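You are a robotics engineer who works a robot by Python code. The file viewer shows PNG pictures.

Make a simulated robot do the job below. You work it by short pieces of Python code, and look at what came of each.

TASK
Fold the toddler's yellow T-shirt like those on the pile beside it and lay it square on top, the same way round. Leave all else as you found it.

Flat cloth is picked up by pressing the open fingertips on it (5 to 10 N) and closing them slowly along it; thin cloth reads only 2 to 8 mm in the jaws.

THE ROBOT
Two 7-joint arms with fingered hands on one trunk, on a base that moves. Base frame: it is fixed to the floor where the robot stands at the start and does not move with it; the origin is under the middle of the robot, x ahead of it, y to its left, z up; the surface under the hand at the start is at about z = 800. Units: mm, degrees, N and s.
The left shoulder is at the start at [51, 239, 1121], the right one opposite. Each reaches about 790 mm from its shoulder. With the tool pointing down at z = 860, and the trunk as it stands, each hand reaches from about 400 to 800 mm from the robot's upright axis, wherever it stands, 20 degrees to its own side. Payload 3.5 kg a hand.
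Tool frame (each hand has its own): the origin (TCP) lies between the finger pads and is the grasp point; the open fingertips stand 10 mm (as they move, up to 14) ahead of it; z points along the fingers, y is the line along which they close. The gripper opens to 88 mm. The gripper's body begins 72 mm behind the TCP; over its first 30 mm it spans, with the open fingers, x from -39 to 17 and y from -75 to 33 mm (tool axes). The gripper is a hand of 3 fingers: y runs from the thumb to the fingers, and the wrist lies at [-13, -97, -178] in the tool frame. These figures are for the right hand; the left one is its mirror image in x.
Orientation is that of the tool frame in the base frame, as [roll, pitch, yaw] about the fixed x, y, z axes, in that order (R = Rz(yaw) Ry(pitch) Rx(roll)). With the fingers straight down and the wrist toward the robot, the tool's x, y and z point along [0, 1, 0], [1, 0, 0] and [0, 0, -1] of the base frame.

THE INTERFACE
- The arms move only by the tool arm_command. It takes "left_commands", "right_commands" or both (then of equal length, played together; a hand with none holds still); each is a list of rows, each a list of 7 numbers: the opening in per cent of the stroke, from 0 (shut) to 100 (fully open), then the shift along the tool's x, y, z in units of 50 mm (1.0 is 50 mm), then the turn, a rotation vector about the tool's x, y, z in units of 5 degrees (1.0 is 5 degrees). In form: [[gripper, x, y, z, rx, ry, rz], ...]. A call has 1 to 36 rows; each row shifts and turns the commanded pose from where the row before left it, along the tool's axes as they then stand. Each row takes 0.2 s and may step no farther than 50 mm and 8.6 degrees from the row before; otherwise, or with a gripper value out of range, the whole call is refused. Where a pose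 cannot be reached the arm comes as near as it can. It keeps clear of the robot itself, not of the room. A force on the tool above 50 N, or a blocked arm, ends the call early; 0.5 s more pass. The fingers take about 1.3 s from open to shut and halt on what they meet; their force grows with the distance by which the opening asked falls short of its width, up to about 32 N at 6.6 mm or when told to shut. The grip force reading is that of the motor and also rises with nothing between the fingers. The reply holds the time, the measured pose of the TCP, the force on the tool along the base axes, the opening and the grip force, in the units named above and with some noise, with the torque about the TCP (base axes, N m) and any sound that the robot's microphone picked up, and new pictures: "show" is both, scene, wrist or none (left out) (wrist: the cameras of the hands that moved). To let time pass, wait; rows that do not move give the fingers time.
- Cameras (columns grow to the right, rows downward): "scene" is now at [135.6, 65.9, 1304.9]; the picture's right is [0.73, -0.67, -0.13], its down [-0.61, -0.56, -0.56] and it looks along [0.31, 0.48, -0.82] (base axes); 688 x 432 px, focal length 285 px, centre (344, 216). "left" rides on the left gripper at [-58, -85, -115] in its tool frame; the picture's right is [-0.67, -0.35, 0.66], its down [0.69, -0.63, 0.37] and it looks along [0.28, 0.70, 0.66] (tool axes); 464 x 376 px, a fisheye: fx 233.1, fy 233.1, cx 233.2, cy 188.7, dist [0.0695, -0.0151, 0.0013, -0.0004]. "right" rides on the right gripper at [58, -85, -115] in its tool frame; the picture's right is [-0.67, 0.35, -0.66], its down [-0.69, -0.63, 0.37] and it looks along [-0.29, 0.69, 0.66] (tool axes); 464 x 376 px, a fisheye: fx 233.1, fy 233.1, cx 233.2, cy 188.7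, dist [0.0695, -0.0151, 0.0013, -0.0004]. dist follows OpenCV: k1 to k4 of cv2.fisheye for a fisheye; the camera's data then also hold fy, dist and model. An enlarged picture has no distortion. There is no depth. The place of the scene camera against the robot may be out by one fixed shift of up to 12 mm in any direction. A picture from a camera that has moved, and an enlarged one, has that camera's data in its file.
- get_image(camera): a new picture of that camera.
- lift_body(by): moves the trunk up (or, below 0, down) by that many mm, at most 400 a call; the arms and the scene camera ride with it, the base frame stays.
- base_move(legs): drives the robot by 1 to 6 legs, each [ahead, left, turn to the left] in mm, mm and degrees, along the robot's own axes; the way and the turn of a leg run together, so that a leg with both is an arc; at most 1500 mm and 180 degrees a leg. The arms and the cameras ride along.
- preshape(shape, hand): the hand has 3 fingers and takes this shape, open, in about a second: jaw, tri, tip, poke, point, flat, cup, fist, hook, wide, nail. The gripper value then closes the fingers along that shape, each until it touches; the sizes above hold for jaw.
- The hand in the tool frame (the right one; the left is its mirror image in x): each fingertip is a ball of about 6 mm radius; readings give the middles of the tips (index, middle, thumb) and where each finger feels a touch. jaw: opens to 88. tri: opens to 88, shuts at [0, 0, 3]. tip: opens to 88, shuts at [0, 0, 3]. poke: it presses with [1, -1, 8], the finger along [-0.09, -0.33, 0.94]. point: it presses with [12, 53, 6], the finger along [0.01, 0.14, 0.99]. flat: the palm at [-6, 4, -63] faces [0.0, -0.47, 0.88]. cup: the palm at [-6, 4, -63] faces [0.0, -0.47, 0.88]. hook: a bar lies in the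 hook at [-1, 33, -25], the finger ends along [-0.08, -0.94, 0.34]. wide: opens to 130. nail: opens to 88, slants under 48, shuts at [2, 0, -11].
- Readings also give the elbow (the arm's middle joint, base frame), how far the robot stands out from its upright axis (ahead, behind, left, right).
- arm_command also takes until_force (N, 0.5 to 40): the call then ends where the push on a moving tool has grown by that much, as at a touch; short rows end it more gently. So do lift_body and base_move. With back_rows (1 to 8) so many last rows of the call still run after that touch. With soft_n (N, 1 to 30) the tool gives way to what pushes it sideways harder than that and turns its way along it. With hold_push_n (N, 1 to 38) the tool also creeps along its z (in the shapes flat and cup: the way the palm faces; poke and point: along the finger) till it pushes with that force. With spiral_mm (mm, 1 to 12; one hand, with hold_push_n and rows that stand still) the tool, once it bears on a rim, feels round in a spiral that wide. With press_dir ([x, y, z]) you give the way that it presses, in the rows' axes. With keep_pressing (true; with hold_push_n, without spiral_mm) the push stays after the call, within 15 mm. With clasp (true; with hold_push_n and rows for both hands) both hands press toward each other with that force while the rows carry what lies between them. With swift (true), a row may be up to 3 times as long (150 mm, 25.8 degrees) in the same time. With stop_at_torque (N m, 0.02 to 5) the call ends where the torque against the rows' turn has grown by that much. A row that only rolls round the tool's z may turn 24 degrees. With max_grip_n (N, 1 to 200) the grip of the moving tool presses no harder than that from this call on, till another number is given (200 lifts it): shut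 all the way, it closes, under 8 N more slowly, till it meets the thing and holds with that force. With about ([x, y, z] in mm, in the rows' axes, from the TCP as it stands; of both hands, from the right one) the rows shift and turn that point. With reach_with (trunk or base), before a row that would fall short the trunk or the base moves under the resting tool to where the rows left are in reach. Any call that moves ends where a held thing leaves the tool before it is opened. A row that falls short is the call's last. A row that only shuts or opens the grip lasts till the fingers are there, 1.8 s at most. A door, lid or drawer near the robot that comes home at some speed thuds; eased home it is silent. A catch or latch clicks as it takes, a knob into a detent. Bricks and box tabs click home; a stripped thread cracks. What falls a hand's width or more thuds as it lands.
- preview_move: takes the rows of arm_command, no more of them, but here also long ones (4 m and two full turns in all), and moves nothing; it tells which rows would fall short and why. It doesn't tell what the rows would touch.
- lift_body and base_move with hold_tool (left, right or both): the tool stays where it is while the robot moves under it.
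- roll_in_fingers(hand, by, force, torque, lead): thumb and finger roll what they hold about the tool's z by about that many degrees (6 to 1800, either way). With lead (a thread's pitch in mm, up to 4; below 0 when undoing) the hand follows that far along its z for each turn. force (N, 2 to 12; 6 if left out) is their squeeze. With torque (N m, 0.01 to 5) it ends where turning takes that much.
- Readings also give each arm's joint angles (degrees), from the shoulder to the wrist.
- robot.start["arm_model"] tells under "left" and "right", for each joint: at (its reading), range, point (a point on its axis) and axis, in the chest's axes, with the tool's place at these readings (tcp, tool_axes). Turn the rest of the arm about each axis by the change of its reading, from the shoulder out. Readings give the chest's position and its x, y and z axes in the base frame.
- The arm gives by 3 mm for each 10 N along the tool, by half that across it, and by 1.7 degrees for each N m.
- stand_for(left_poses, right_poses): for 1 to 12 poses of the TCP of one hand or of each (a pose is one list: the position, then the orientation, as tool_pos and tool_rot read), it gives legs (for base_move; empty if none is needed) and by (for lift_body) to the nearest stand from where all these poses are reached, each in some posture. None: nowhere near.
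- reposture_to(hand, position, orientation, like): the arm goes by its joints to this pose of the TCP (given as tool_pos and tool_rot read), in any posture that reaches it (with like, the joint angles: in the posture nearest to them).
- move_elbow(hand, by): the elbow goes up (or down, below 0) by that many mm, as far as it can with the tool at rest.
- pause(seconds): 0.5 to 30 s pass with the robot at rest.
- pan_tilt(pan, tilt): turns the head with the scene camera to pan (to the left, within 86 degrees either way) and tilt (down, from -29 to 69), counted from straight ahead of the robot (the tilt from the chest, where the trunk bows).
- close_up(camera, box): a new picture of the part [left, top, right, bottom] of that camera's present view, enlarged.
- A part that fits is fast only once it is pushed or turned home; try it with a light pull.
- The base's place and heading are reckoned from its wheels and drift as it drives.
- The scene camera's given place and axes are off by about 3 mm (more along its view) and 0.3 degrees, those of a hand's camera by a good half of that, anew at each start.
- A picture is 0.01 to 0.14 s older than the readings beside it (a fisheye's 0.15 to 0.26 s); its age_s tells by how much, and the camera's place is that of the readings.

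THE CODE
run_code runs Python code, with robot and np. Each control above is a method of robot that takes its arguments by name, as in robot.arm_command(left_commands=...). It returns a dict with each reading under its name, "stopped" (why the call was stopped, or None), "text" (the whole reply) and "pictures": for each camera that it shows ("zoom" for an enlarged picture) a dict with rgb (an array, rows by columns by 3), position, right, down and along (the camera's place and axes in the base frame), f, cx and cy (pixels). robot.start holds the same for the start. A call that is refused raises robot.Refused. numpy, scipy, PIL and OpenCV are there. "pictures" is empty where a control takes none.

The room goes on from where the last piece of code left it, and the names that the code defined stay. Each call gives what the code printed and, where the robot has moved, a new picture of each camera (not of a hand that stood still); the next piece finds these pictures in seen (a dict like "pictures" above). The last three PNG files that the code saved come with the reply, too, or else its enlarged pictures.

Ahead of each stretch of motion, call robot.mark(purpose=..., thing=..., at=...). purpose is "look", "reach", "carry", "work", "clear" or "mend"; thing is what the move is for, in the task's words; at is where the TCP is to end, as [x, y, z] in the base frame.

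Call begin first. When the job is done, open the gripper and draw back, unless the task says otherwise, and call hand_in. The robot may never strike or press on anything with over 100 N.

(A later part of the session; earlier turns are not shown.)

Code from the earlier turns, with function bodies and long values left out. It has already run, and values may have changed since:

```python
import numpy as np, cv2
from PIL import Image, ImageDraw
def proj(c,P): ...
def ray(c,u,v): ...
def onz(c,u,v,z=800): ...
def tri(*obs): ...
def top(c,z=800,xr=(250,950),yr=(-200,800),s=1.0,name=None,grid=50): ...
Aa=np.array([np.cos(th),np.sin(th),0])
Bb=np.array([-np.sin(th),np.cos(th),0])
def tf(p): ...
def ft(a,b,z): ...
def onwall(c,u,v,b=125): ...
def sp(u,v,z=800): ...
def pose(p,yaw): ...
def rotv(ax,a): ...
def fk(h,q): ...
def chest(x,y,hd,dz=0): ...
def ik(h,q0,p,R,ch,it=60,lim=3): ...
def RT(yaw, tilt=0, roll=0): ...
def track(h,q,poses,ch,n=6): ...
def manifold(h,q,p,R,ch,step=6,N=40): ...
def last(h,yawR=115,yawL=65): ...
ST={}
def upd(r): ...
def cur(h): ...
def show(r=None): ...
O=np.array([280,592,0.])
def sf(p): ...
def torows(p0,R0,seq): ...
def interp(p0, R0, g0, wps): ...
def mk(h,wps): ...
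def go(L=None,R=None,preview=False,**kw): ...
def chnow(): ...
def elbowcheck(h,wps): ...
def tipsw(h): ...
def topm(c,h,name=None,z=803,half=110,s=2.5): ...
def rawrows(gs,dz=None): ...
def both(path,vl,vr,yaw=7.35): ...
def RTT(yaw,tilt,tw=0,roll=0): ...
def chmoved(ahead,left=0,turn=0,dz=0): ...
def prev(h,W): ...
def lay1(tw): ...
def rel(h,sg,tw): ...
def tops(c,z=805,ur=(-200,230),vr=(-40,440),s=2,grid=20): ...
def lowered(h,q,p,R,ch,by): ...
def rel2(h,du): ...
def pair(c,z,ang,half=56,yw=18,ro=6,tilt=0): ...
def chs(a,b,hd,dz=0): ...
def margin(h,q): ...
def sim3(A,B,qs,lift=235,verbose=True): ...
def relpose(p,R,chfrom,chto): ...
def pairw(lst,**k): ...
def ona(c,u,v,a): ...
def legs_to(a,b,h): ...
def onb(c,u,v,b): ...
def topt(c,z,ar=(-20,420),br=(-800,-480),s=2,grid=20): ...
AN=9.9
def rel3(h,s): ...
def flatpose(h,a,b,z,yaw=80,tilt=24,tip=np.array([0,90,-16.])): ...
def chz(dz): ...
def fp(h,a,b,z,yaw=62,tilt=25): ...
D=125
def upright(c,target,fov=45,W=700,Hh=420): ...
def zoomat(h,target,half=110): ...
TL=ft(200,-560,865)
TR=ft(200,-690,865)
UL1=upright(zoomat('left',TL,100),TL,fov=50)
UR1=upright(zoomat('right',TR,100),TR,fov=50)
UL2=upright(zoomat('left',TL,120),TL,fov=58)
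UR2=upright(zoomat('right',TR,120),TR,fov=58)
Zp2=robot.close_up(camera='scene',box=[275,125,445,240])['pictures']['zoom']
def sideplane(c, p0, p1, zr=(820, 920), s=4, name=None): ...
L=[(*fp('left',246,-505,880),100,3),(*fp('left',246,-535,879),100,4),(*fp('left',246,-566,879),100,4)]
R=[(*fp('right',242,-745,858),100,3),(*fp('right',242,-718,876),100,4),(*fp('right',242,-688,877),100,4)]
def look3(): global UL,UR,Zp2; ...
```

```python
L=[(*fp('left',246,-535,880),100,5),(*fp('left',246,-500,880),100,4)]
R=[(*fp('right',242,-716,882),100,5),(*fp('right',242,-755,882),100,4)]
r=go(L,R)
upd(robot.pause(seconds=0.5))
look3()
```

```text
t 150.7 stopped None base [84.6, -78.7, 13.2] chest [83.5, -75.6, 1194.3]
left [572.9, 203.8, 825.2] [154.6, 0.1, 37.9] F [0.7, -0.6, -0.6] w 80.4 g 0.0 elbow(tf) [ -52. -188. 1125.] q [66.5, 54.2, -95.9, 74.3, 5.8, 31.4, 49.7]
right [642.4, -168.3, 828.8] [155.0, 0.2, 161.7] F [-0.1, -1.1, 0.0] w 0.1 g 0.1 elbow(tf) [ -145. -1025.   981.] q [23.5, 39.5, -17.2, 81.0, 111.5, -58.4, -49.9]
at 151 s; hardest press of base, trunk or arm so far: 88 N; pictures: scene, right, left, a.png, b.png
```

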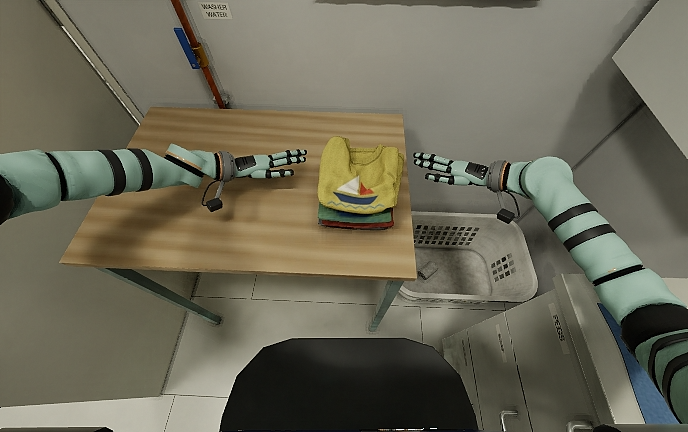

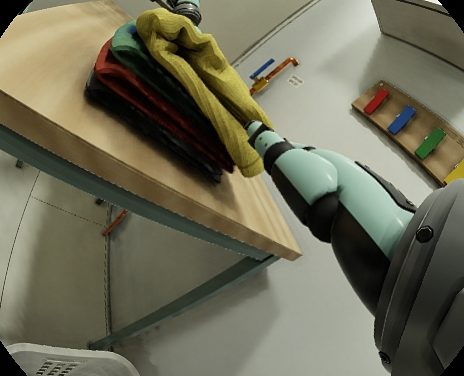

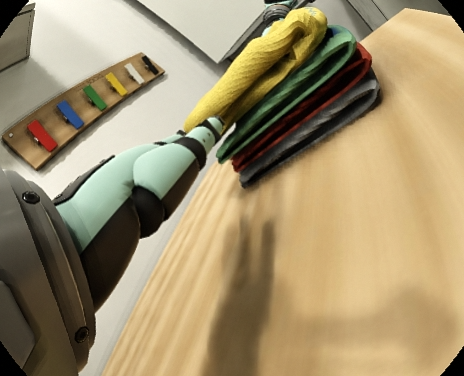

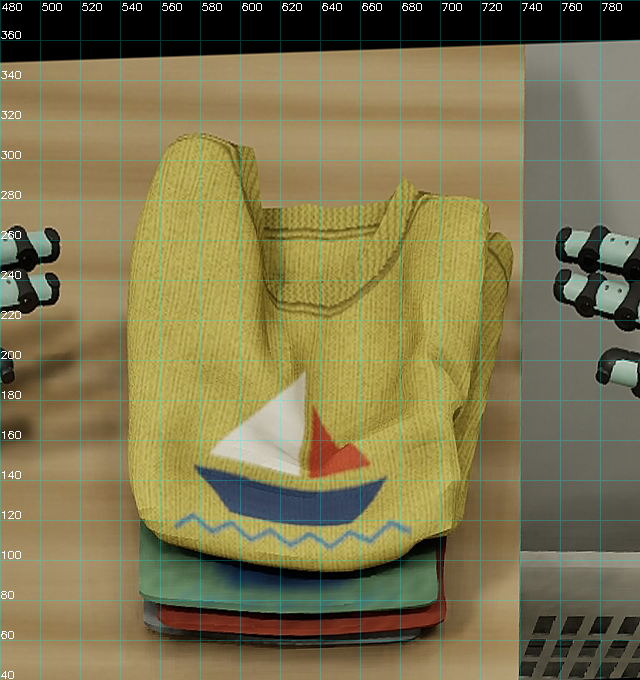

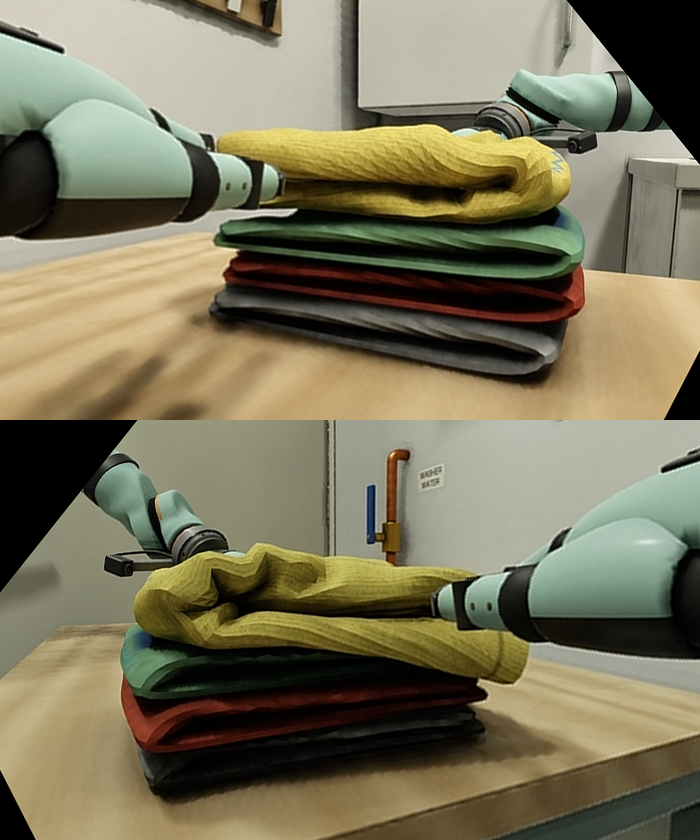

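```python
P17=dict(seen)
Zq=robot.close_up(camera='scene',box=[295,128,425,235])['pictures']['zoom']
Image.fromarray(Zq['rgb']).save('a.png')
Image.fromarray(np.vstack([sideplane(UL,(120,-570),(265,-575)),sideplane(UR,(120,-695),(265,-700))])).save('b.png')
print(tf(UL['position']),tf(UR['position']))
```

```text
[ 104.63561251 -351.41650302  895.3       ] [  95.42614567 -897.32444006  896.7       ]
at 151 s; hardest press of base, trunk or arm so far: 88 N; pictures: a.png, b.png
```

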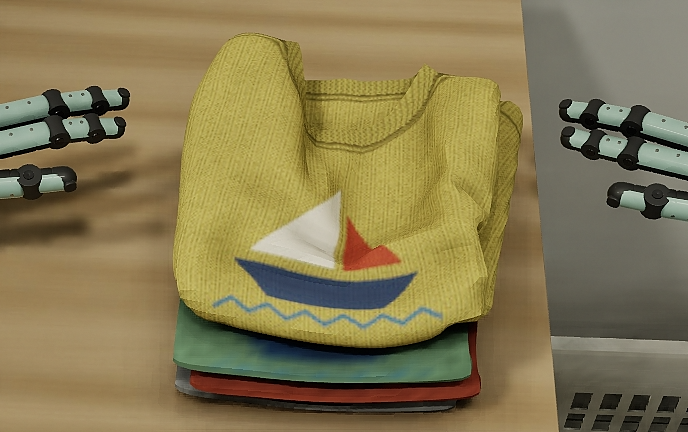

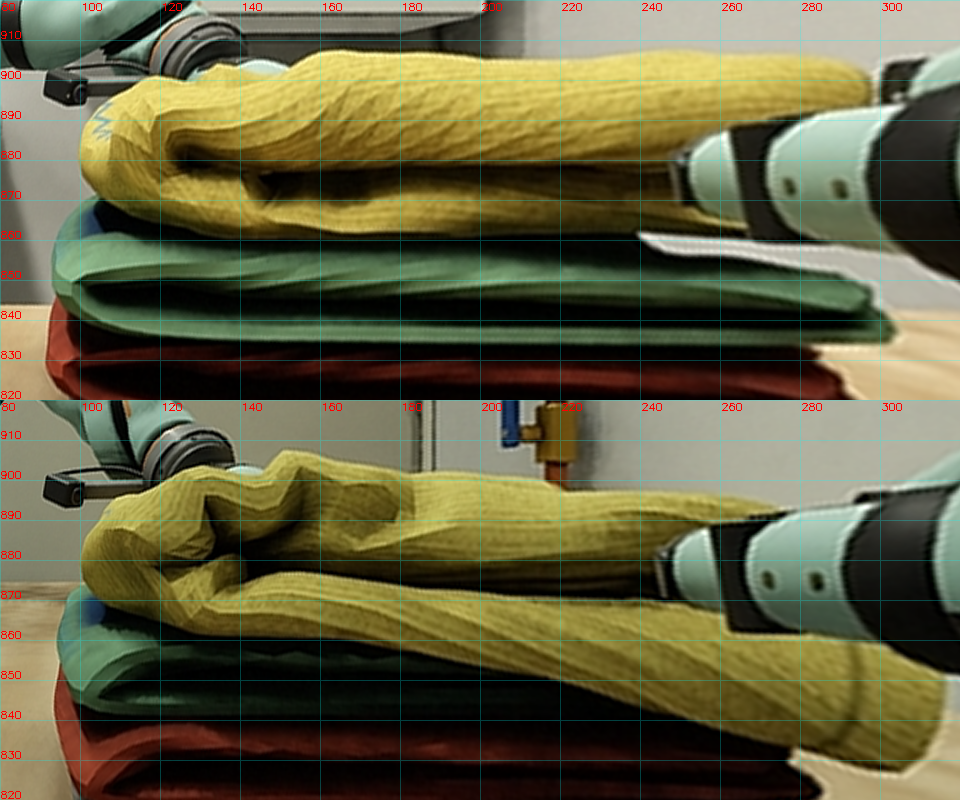

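```python
L=[(*fp('left',250,-525,926,tilt=12),100,4),(*fp('left',250,-616,924,tilt=0),100,5),(*fp('left',250,-616,895,tilt=0),100,4),(*fp('left',250,-594,892,tilt=0),100,5),(*fp('left',250,-588,930,tilt=0),100,3),(*fp('left',215,-500,960,tilt=8),100,5)]
R=[(*fp('right',232,-748,915,tilt=12),100,4),(*fp('right',228,-692,918,tilt=0),100,5),(*fp('right',228,-692,888,tilt=0),100,4),(*fp('right',244,-690,887,tilt=0),100,5),(*fp('right',246,-694,930,tilt=0),100,3),(*fp('right',215,-760,960,tilt=8),100,5)]
go(L,R,preview=True)
for h,W in (('left',L),('right',R)):
    for q,e,pts in track(h,ST[h+'_joint angles'],[(w[0],w[1]) for w in W],chnow()): print(h,q.round(),round(e,1),tf(pts[3]).round(),tf(pts[5]).round())
```

```text
every row is in reach
left fingertips at the last pose, as now bent (base frame): [[579.0, 140.0, 964.0], [599.0, 143.0, 961.0], [538.0, 152.0, 978.0]]
right fingertips at the last pose, as now bent (base frame): [[628.0, -114.0, 962.0], [649.0, -111.0, 958.0], [594.0, -141.0, 975.0]]
left [  92.   54. -118.   85.    5.   21.   73.] 0.0 [ -20. -217. 1230.] [ 167. -332. 1043.]
left [ 110.   34. -134.   84.   11.   16.   93.] 0.0 [  16. -331. 1288.] [ 180. -448. 1083.]
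left [ 105.   33. -133.   81.   10.   15.   91.] 0.0 [  21. -331. 1263.] [ 180. -448. 1054.]
left [ 104.   36. -133.   81.    9.   16.   89.] 0.0 [  18. -314. 1260.] [ 180. -426. 1051.]
left [ 110.   39. -135.   85.    9.   18.   91.] 0.1 [  10. -311. 1293.] [ 180. -420. 1089.]
left [ 104.   61. -128.   97.    4.   19.   78.] 0.0 [ -43. -201. 1287.] [ 135. -314. 1092.]
right [ 30.  51. -26.  94. 101. -63. -22.] 0.0 [ -120. -1061.  1025.] [ 140. -939. 1033.]
right [ 43.  49. -37.  98.  93. -74.   3.] 0.0 [  -70. -1039.  1051.] [ 150. -857. 1077.]
right [ 41.  47. -37.  95.  90. -71.  -1.] 0.0 [  -77. -1033.  1036.] [ 150. -857. 1047.]
right [ 43.  45. -38.  91.  91. -71.  -3.] 0.0 [  -67. -1023.  1036.] [ 166. -855. 1046.]
right [ 46.  49. -37.  94.  95. -75.   1.] 0.1 [  -59. -1033.  1058.] [ 168. -859. 1089.]
right [ 33.  59. -25. 102. 104. -68. -11.] 0.0 [ -120. -1087.  1062.] [ 127. -943. 1092.]
at 151 s; hardest press of base, trunk or arm so far: 88 N; pictures: scene
```

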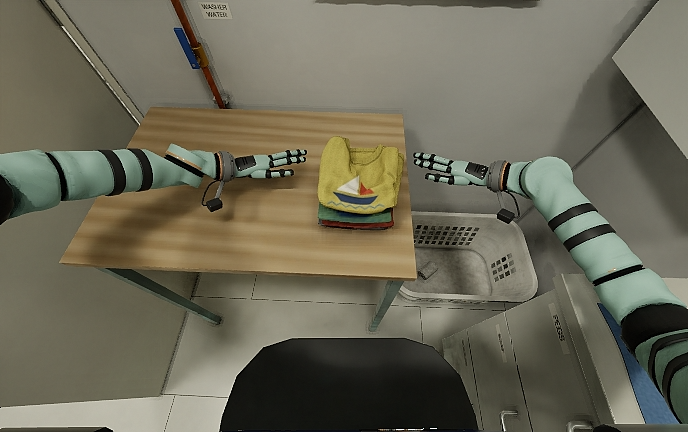

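```python
robot.mark(purpose='work',thing='smooth the top of the folded yellow T-shirt',at=L[3][0].round().tolist())
r=go(L[:2],R[:2])
r=go(L[2:4],R[2:4],until_force=5)
print([tf(t).round() for t in tipsw('left')],[tf(t).round() for t in tipsw('right')])
Zq0=robot.close_up(camera='scene',box=[295,128,425,235])['pictures']['zoom']
robot.mark(purpose='clear',thing='folded yellow T-shirt on the pile',at=L[-1][0].round().tolist())
r=go(L[4:],R[4:])
Zq=robot.close_up(camera='scene',box=[295,128,425,235])['pictures']['zoom']
Image.fromarray(np.hstack([Zq0['rgb'][:,120:580],Zq['rgb'][:,120:580]])).save('a.png')
Image.fromarray(topt(Zq,888,ar=(60,350))).save('b.png')
UL=upright(zoomat('left',TL,120),TL,fov=60);UR=upright(zoomat('right',TR,120),TR,fov=60)
Image.fromarray(np.vstack([UL['rgb'],UR['rgb']])).save('c.png')
```

```text
t 153.6 stopped None base [84.6, -78.7, 13.2] chest [83.4, -76.3, 1195.3]
left [595.3, 97.3, 906.6] [-179.8, -0.1, 37.9] F [0.3, 0.7, 0.0] w 80.4 g 0.1 elbow(tf) [  14. -335. 1292.] q [110.9, 33.4, -134.8, 83.9, 11.2, 15.3, 93.7]
right [611.6, -126.2, 898.5] [179.9, -0.2, 162.1] F [-0.7, 0.5, -0.5] w 0.1 g 0.1 elbow(tf) [  -73. -1040.  1052.] q [42.5, 49.8, -36.9, 98.5, 93.1, -73.3, 2.2]
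t 156.5 stopped None base [84.6, -78.7, 13.2] chest [83.4, -76.4, 1195.3]
left [588.3, 126.8, 872.2] [-179.8, -0.2, 37.9] F [-0.4, -0.1, 1.2] w 80.4 g 0.0 elbow(tf) [  16. -311. 1261.] q [104.5, 36.4, -133.0, 82.4, 9.5, 14.9, 89.1]
right [628.4, -117.2, 870.7] [179.7, 0.1, 162.0] F [-1.2, -0.7, 1.2] w 0.1 g 0.1 elbow(tf) [  -70. -1026.  1042.] q [42.6, 45.7, -37.8, 91.6, 90.9, -70.5, -3.2]
[array([ 240., -592.,  893.]), array([ 260., -591.,  890.]), array([ 202., -574.,  912.])] [array([ 235., -688.,  893.]), array([ 255., -691.,  888.]), array([ 197., -706.,  910.])]
t 158.6 stopped None base [84.6, -78.7, 13.2] chest [82.9, -75.9, 1194.6]
left [538.2, 209.7, 929.0] [171.7, 0.3, 38.1] F [0.0, -0.6, 0.4] w 80.4 g 0.1 elbow(tf) [ -48. -196. 1290.] q [104.1, 61.7, -128.2, 97.4, 5.0, 19.4, 76.7]
right [612.5, -189.7, 930.7] [172.0, 0.2, 161.9] F [-0.4, 0.5, 0.4] w 0.1 g 0.1 elbow(tf) [ -122. -1088.  1068.] q [32.7, 59.7, -26.1, 102.6, 104.4, -67.1, -11.2]
at 159 s; hardest press of base, trunk or arm so far: 88 N; pictures: scene, right, left, a.png, b.png, c.png
```

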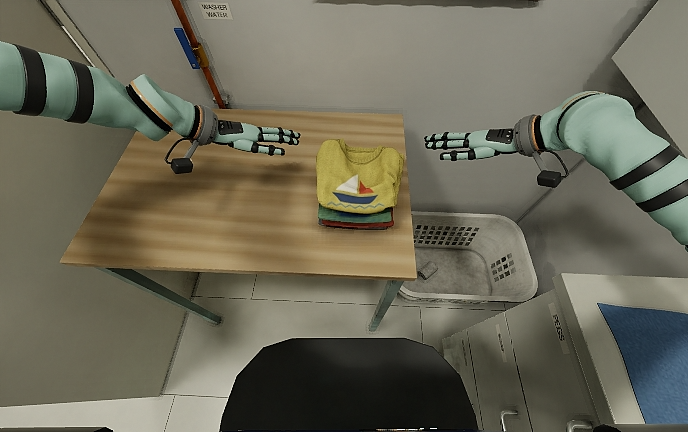

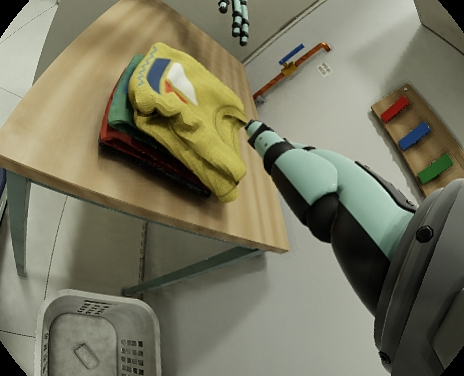

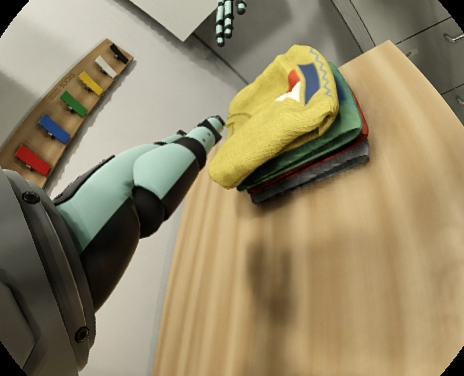

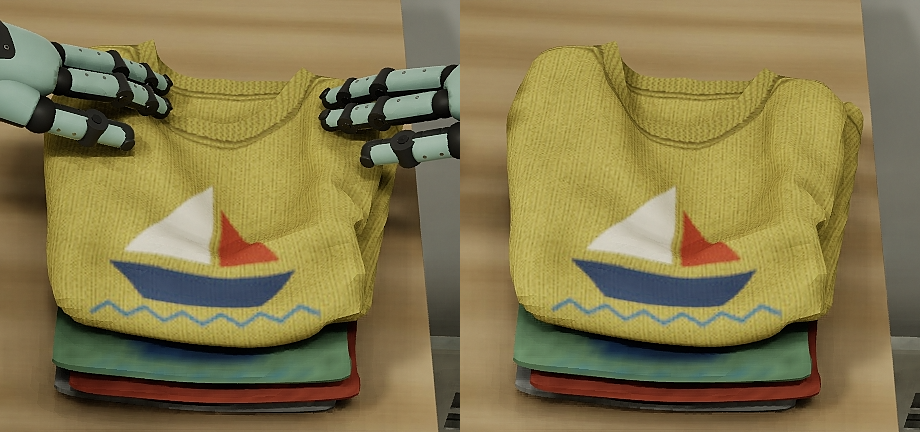

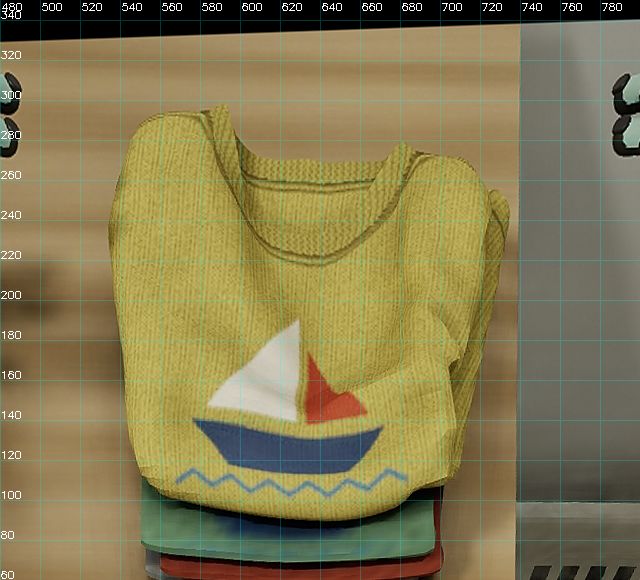

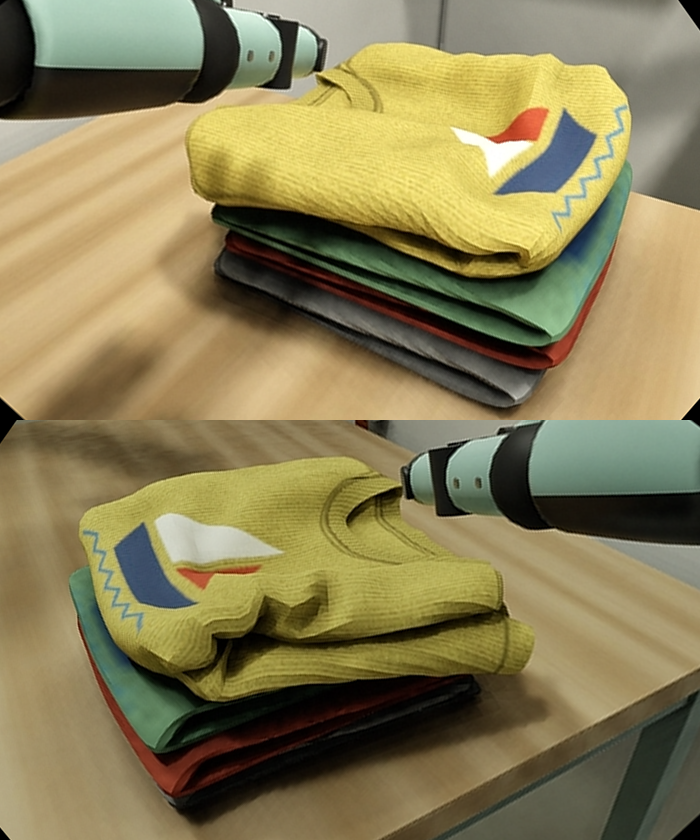

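```python
k=dict(yaw=74,tilt=-24)
R=[(*fp('right',250,-775,875,yaw=70,tilt=-15),100,5),(*fp('right',254,-756,835,**k),100,4),(*fp('right',254,-728,833,**k),100,4),(*fp('right',254,-725,860,**k),100,4),(*fp('right',254,-718,874,**k),100,3),(*fp('right',254,-692,875,**k),100,4),(*fp('right',254,-722,882,**k),100,4),(*fp('right',225,-765,950,yaw=62,tilt=0),100,6)]
go(R=R,preview=True)
for (q,e,pts),w in zip(track('right',ST['right_joint angles'],[(w[0],w[1]) for w in R],chnow()),R):
    print(q.round(),round(e,1),tf(pts[3]).round(),tf(pts[5]).round(),[tf(w[0]+w[1]@np.array(t)).round() for t in ST['right_fingertips']])
```

```text
every row is in reach
right fingertips at the last pose, as now bent (base frame): [[640.0, -115.0, 951.0], [661.0, -113.0, 946.0], [607.0, -139.0, 969.0]]
[ 52.  50. -42.  78. 105. -88. -13.] 0.0 [  -44. -1032.  1081.] [ 214. -905. 1075.] [array([ 240., -774.,  878.]), array([ 260., -776.,  872.]), array([ 208., -792.,  904.])]
[ 57.  42. -48.  69. 101. -93. -13.] 0.2 [ -17. -990. 1078.] [ 236. -857. 1054.] [array([ 244., -755.,  838.]), array([ 264., -757.,  832.]), array([ 215., -771.,  868.])]
[ 59.  39. -50.  69. 100. -92. -11.] 0.0 [ -10. -974. 1076.] [ 237. -829. 1052.] [array([ 244., -727.,  836.]), array([ 264., -729.,  830.]), array([ 215., -743.,  866.])]
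[ 60.  41. -50.  71. 103. -95.  -7.] 0.0 [  -6. -979. 1089.] [ 237. -826. 1079.] [array([ 244., -724.,  863.]), array([ 264., -726.,  857.]), array([ 215., -740.,  893.])]
[ 62.  41. -50.  72. 104. -97.  -5.] 0.0 [  -3. -978. 1095.] [ 237. -819. 1093.] [array([ 244., -717.,  877.]), array([ 264., -719.,  871.]), array([ 215., -733.,  907.])]
[ 64.  39. -51.  72. 103. -97.  -2.] 0.0 [   4. -962. 1095.] [ 237. -793. 1094.] [array([ 244., -691.,  878.]), array([ 264., -693.,  872.]), array([ 215., -707.,  908.])]
[ 62.  42. -50.  73. 105. -98.  -4.] 0.0 [  -3. -981. 1100.] [ 237. -823. 1101.] [array([ 244., -721.,  885.]), array([ 264., -723.,  879.]), array([ 215., -737.,  915.])]
[ 40.  60. -32.  99. 105. -75.  -5.] 0.0 [  -95. -1081.  1082.] [ 148. -930. 1108.] [array([ 215., -763.,  952.]), array([ 235., -767.,  948.]), array([ 178., -781.,  970.])]
at 159 s; hardest press of base, trunk or arm so far: 88 N; pictures: scene
```

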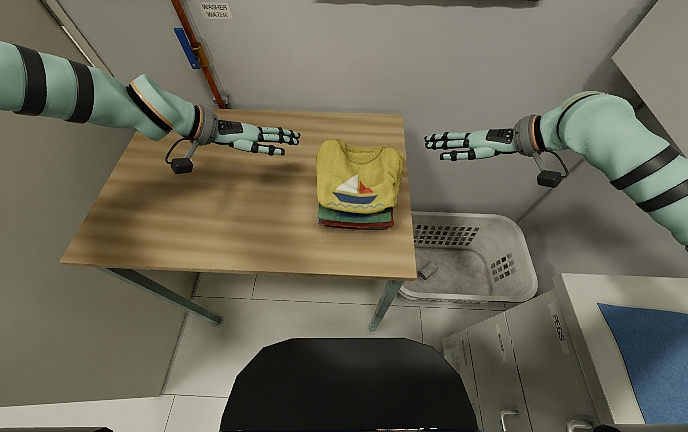

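```python
robot.mark(purpose='reach',thing='drooping hem corner of the yellow T-shirt',at=R[2][0].round().tolist())
r=go(R=R[:2])
robot.mark(purpose='work',thing='tuck the hem corner of the yellow T-shirt onto the pile',at=R[5][0].round().tolist())
r=go(R=R[2:4],until_force=3)
print([tf(t).round() for t in tipsw('right')])
T2=ft(240,-725,860)
UR=upright(zoomat('right',T2,110),T2,fov=60);Image.fromarray(UR['rgb']).save('a.png')
Zq=robot.close_up(camera='scene',box=[305,120,455,235])['pictures']['zoom'];Image.fromarray(Zq['rgb']).save('b.png')
```

```text
t 160.7 stopped None base [84.6, -78.7, 13.2] chest [82.7, -73.6, 1195.7]
left [538.6, 209.7, 928.8] [171.8, 0.4, 38.0] F [0.3, -0.2, 0.0] w 80.4 g 0.1 elbow(tf) [ -48. -196. 1290.] q [104.2, 61.8, -128.3, 97.6, 5.0, 19.3, 76.8]
right [668.7, -183.9, 850.0] [-155.6, -0.1, 173.9] F [0.7, -1.0, -0.2] w 0.1 g 0.1 elbow(tf) [ -18. -990. 1078.] q [57.1, 42.8, -48.6, 69.6, 101.1, -92.8, -12.7]
t 163.4 stopped None base [84.6, -78.7, 13.2] chest [82.6, -73.8, 1195.7]
left [538.5, 209.7, 928.8] [171.8, 0.4, 38.0] F [-0.8, 0.2, -0.7] w 80.4 g 0.1 elbow(tf) [ -48. -196. 1290.] q [104.2, 61.8, -128.3, 97.5, 5.0, 19.3, 76.8]
right [660.7, -154.9, 876.9] [-156.3, 0.2, 173.9] F [0.1, 0.4, 0.3] w 0.1 g 0.1 elbow(tf) [ -12. -985. 1092.] q [59.9, 42.3, -49.5, 73.3, 102.6, -95.2, -6.4]
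[array([ 243., -725.,  864.]), array([ 263., -726.,  857.]), array([ 214., -740.,  893.])]
at 163 s; hardest press of base, trunk or arm so far: 88 N; pictures: scene, right, a.png, b.png
```

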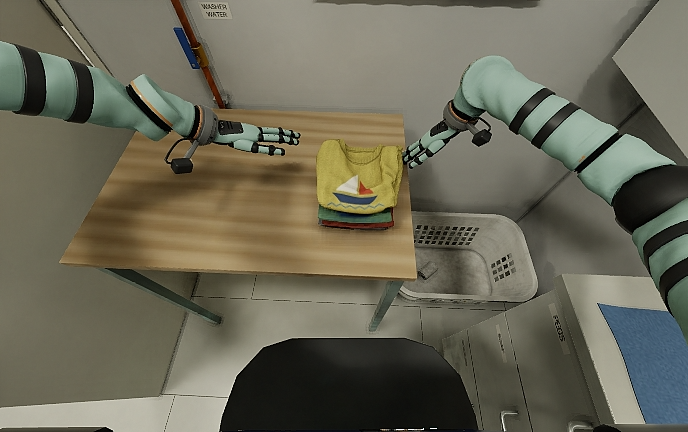

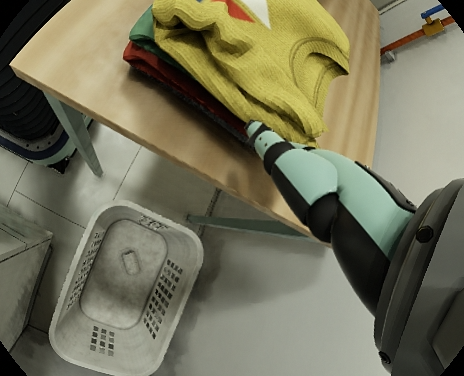

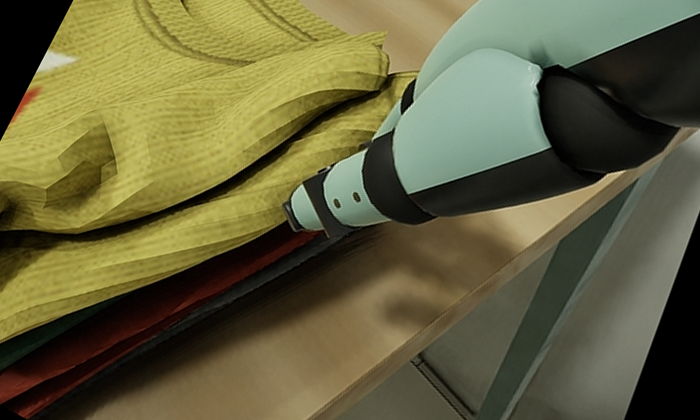

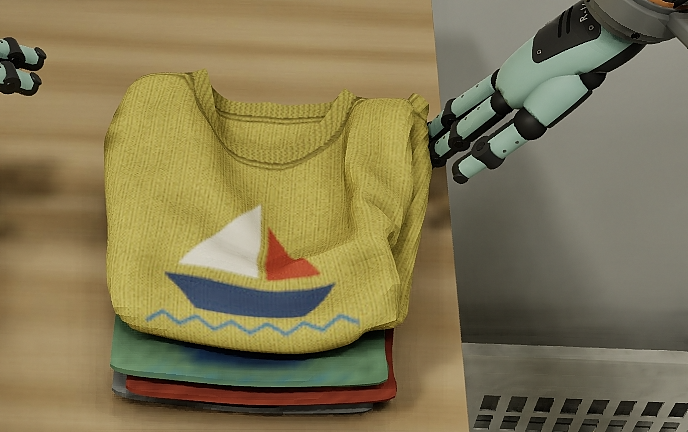

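```python
R=[(*fp('right',254,-718,875,**k),100,3),(*fp('right',254,-693,876,**k),100,4)]
r=go(R=R,until_force=4)
Zq0=robot.close_up(camera='scene',box=[295,128,425,235])['pictures']['zoom']
R=[(*fp('right',254,-720,879,**k),100,5),(*fp('right',252,-752,890,**k),100,3),(*fp('right',225,-768,950,yaw=62,tilt=0),100,6)]
robot.mark(purpose='clear',thing='folded yellow T-shirt on the pile',at=R[-1][0].round().tolist())
r=go(R=R)
Zq=robot.close_up(camera='scene',box=[295,128,425,235])['pictures']['zoom']
Image.fromarray(np.hstack([Zq0['rgb'][:,120:580],Zq['rgb'][:,120:580]])).save('a.png')
Image.fromarray(topt(Zq,885,ar=(60,350))).save('b.png')
UL=upright(zoomat('left',TL,120),TL,fov=60);UR=upright(zoomat('right',TR,120),TR,fov=60)
Image.fromarray(np.vstack([UL['rgb'],UR['rgb']])).save('c.png')
```

```text
t 165.7 stopped None base [84.6, -78.7, 13.2] chest [82.6, -73.7, 1195.7]
left [538.4, 209.7, 928.9] [171.8, 0.4, 38.0] F [0.5, -1.7, 0.0] w 80.4 g 0.0 elbow(tf) [ -48. -196. 1290.] q [104.2, 61.8, -128.3, 97.6, 5.0, 19.3, 76.8]
right [656.1, -123.2, 894.1] [-156.0, -0.5, 173.8] F [0.4, -0.1, -0.6] w 0.1 g 0.0 elbow(tf) [   4. -964. 1100.] q [63.6, 39.3, -50.9, 72.5, 104.0, -97.5, -1.8]
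t 169.1 stopped None base [84.6, -78.7, 13.2] chest [83.5, -76.1, 1194.8]
left [538.1, 208.6, 930.4] [171.8, 0.3, 38.1] F [0.1, -0.3, -1.2] w 80.4 g 0.1 elbow(tf) [ -48. -196. 1290.] q [104.2, 61.7, -128.3, 97.4, 5.0, 19.4, 76.8]
right [623.4, -199.2, 929.5] [179.8, 0.5, 162.0] F [-0.7, 0.6, 0.4] w 0.1 g 0.2 elbow(tf) [ -102. -1081.  1083.] q [38.9, 59.9, -30.3, 99.4, 104.6, -75.1, -5.8]
at 169 s; hardest press of base, trunk or arm so far: 88 N; pictures: scene, right, a.png, b.png, c.png
```

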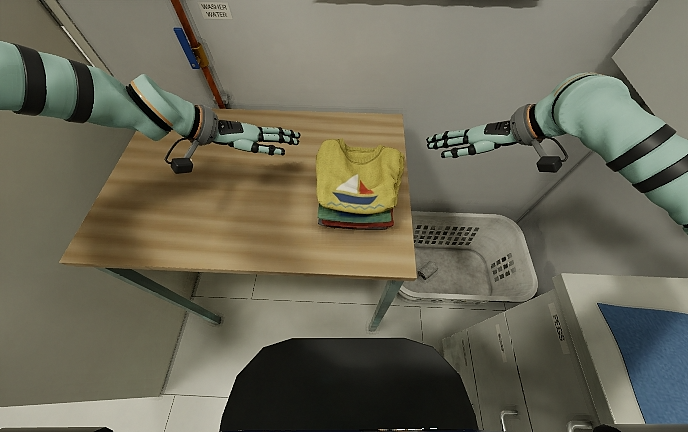

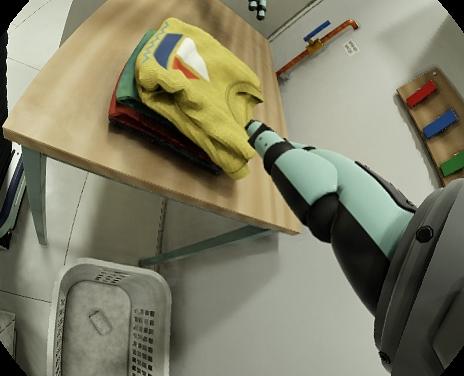

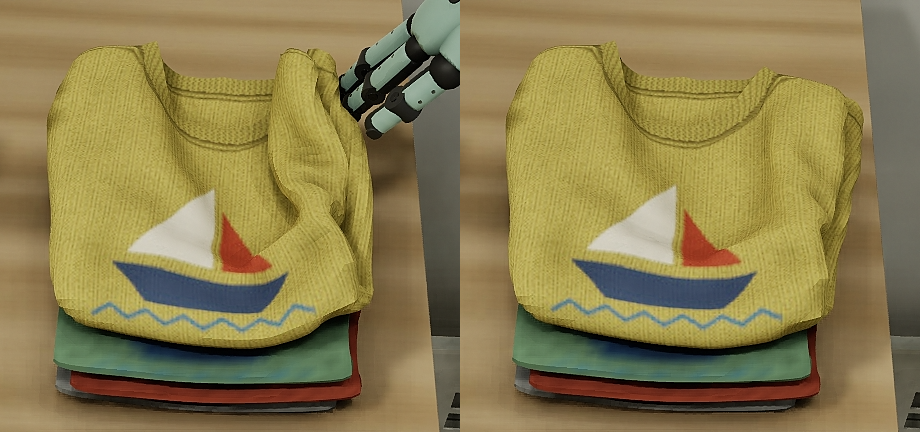

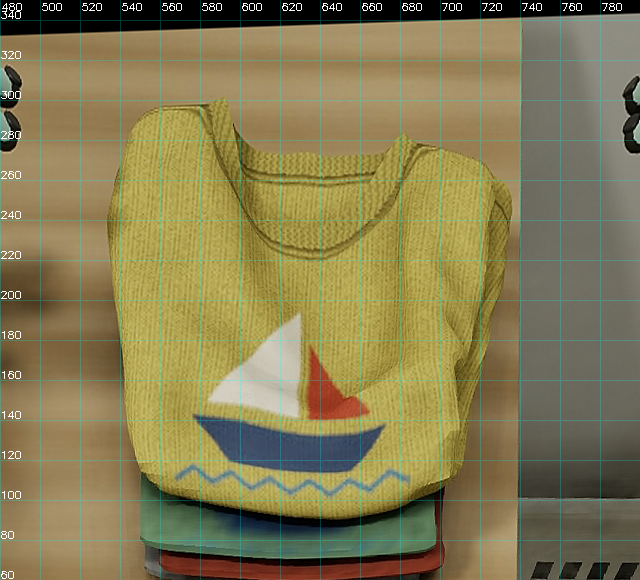

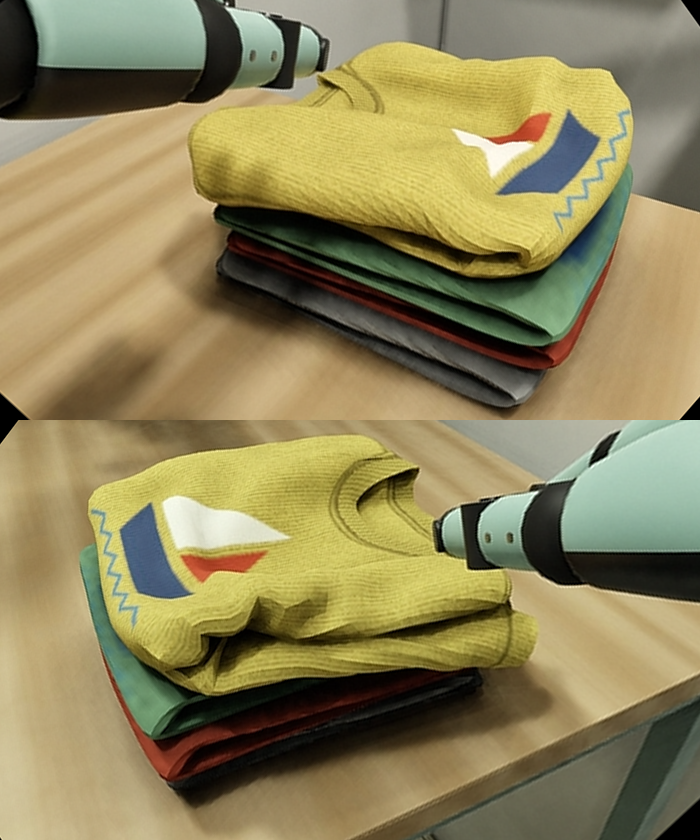

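```python
L=[(ft(130,-420,990),RT(AN-35,5),100,7)];R=[(ft(130,-820,990),RT(AN+35,0),100,7)]
go(L,R,preview=True)
good=True
for h,W in (('left',L),('right',R)):
    o=track(h,ST[h+'_joint angles'],[(p,R_) for p,R_,g in interp(*cur(h),0,W)],chnow(),n=2)
    E=np.array([tf(x[2][3]) for x in o]);print(h,E.round()[[0,3,-1]],o[-1][0].round(),round(max(x[1] for x in o),1))
    good&=(E[:,1].max()<-60 and E[:,1].min()>-1125 and E[:,2].min()>1000 and E[:,2].max()<1350)
print(good)
if good:
    robot.mark(purpose='clear',thing='folded yellow T-shirt on the pile',at=L[-1][0].round().tolist())
    r=go(L,R)
    upd(robot.preshape(shape='jaw',hand='left'));upd(robot.preshape(shape='jaw',hand='right'));show()
    Zq=robot.close_up(camera='scene',box=[280,120,450,245])['pictures']['zoom']
    Image.fromarray(Zq['rgb']).save('a.png');Image.fromarray(np.hstack([topt(Zq,882,ar=(60,350)),topt(Zq,849,ar=(60,350))])).save('b.png')
```

```text
every row is in reach
left fingertips at the last pose, as now bent (base frame): [[555.0, 164.0, 1017.0], [571.0, 176.0, 1014.0], [513.0, 156.0, 1033.0]]
right fingertips at the last pose, as now bent (base frame): [[618.0, -123.0, 1011.0], [637.0, -131.0, 1007.0], [577.0, -130.0, 1030.0]]
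left [[ -50. -198. 1299.]
 [ -70. -194. 1333.]
 [ -88. -197. 1365.]] [ 125.   68. -141.  123.   26.  -15.   99.] 0.2
right [[ -104. -1089.  1085.]
 [ -114. -1103.  1103.]
 [ -116. -1110.  1121.]] [ 40.  70. -31. 125.  86. -79.  49.] 0.2
False
at 169 s; hardest press of base, trunk or arm so far: 88 N; pictures: scene
```

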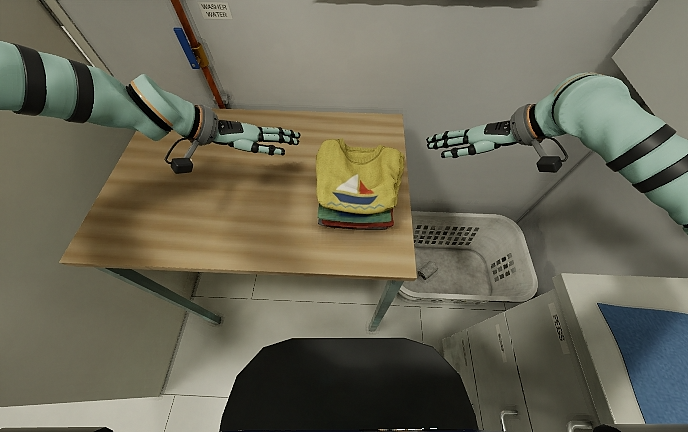

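```python
L=[(ft(140,-420,975),RT(AN-42,5),100,6)];R=[(ft(140,-820,975),RT(AN+40,0),100,6)]
robot.mark(purpose='clear',thing='folded yellow T-shirt on the pile',at=L[-1][0].round().tolist())
r=go(L,R)
upd(robot.preshape(shape='jaw',hand='left'));r=upd(robot.preshape(shape='jaw',hand='right'));show()
Zq=robot.close_up(camera='scene',box=[280,120,450,245])['pictures']['zoom']
Image.fromarray(Zq['rgb']).save('a.png');Image.fromarray(np.hstack([topt(Zq,882,ar=(60,350)),topt(Zq,849,ar=(60,350))])).save('b.png')
print(r['text'][-200:])
```

```text
t 170.8 stopped None base [84.6, -78.7, 13.2] chest [83.2, -75.7, 1194.8]
left [498.9, 207.2, 972.6] [174.9, 0.0, 57.7] F [-0.1, -0.1, 0.6] w 80.4 g 0.1 elbow(tf) [ -77. -194. 1352.] q [120.9, 66.8, -139.6, 118.1, 19.9, -7.0, 93.9]
right [577.8, -185.6, 973.9] [-179.5, 0.0, 140.0] F [-0.2, -0.4, 0.2] w 0.1 g 0.0 elbow(tf) [ -116. -1108.  1116.] q [39.1, 68.1, -31.7, 120.8, 87.8, -75.8, 38.7]
t 172.6 stopped None base [84.6, -78.7, 13.2] chest [83.4, -75.8, 1194.8]
left [499.2, 206.8, 972.7] [175.0, 0.0, 57.7] F [-0.4, -0.1, 0.0] w 81.1 g 0.0 elbow(tf) [ -78. -195. 1353.] q [121.0, 66.7, -139.7, 118.0, 19.9, -6.9, 93.8]
right [577.9, -185.5, 973.9] [-179.8, -0.1, 140.0] F [-1.1, -0.4, 0.9] w 81.8 g 0.2 elbow(tf) [ -116. -1108.  1116.] q [39.1, 68.1, -31.6, 120.8, 87.9, -75.7, 38.5]
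.4, -75.8, 1194.8]
chest axes: [[0.9687, 0.23, -0.093], [-0.231, 0.973, 0.0003], [0.0905, 0.0212, 0.9957]]
head pan, tilt: [-0.1, 54.1]
hardest press of base, trunk or arm so far: 88 N
stops so far: 1
at 173 s; hardest press of base, trunk or arm so far: 88 N; pictures: scene, right, left, a.png, b.png
```

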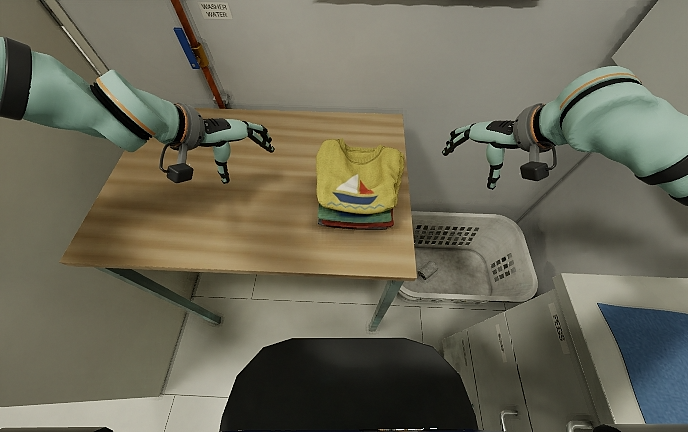

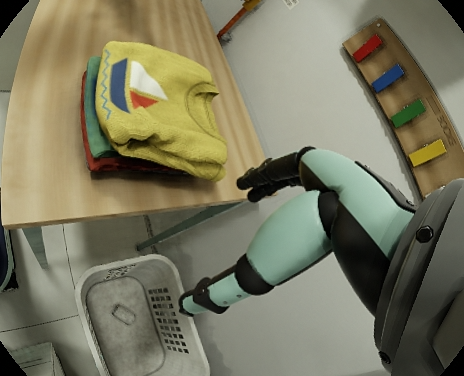

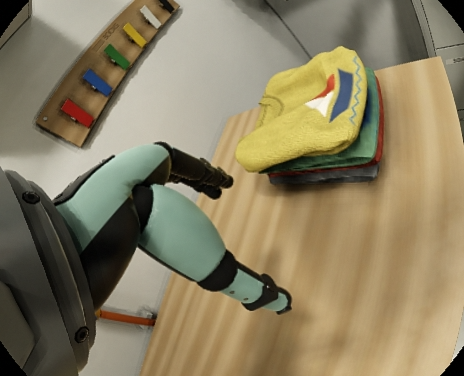

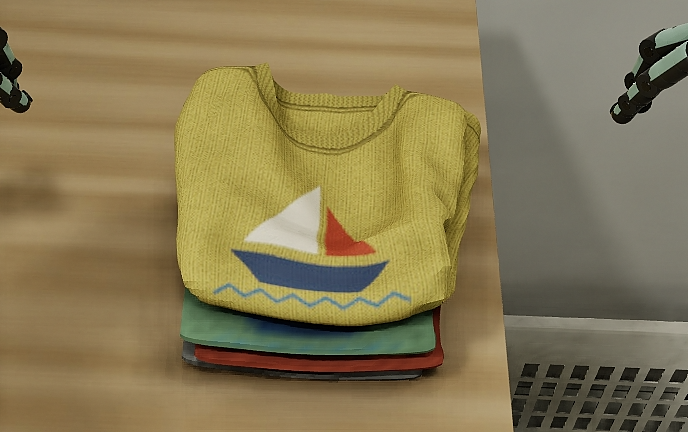

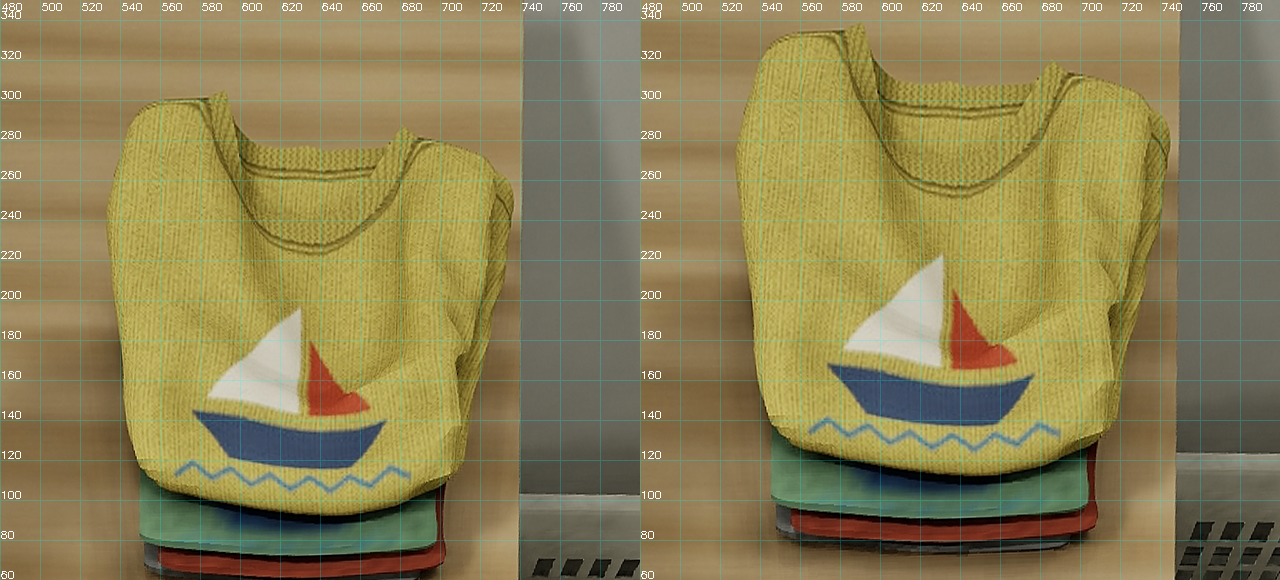

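Request:
hand_in()

```text
Handed in.
```

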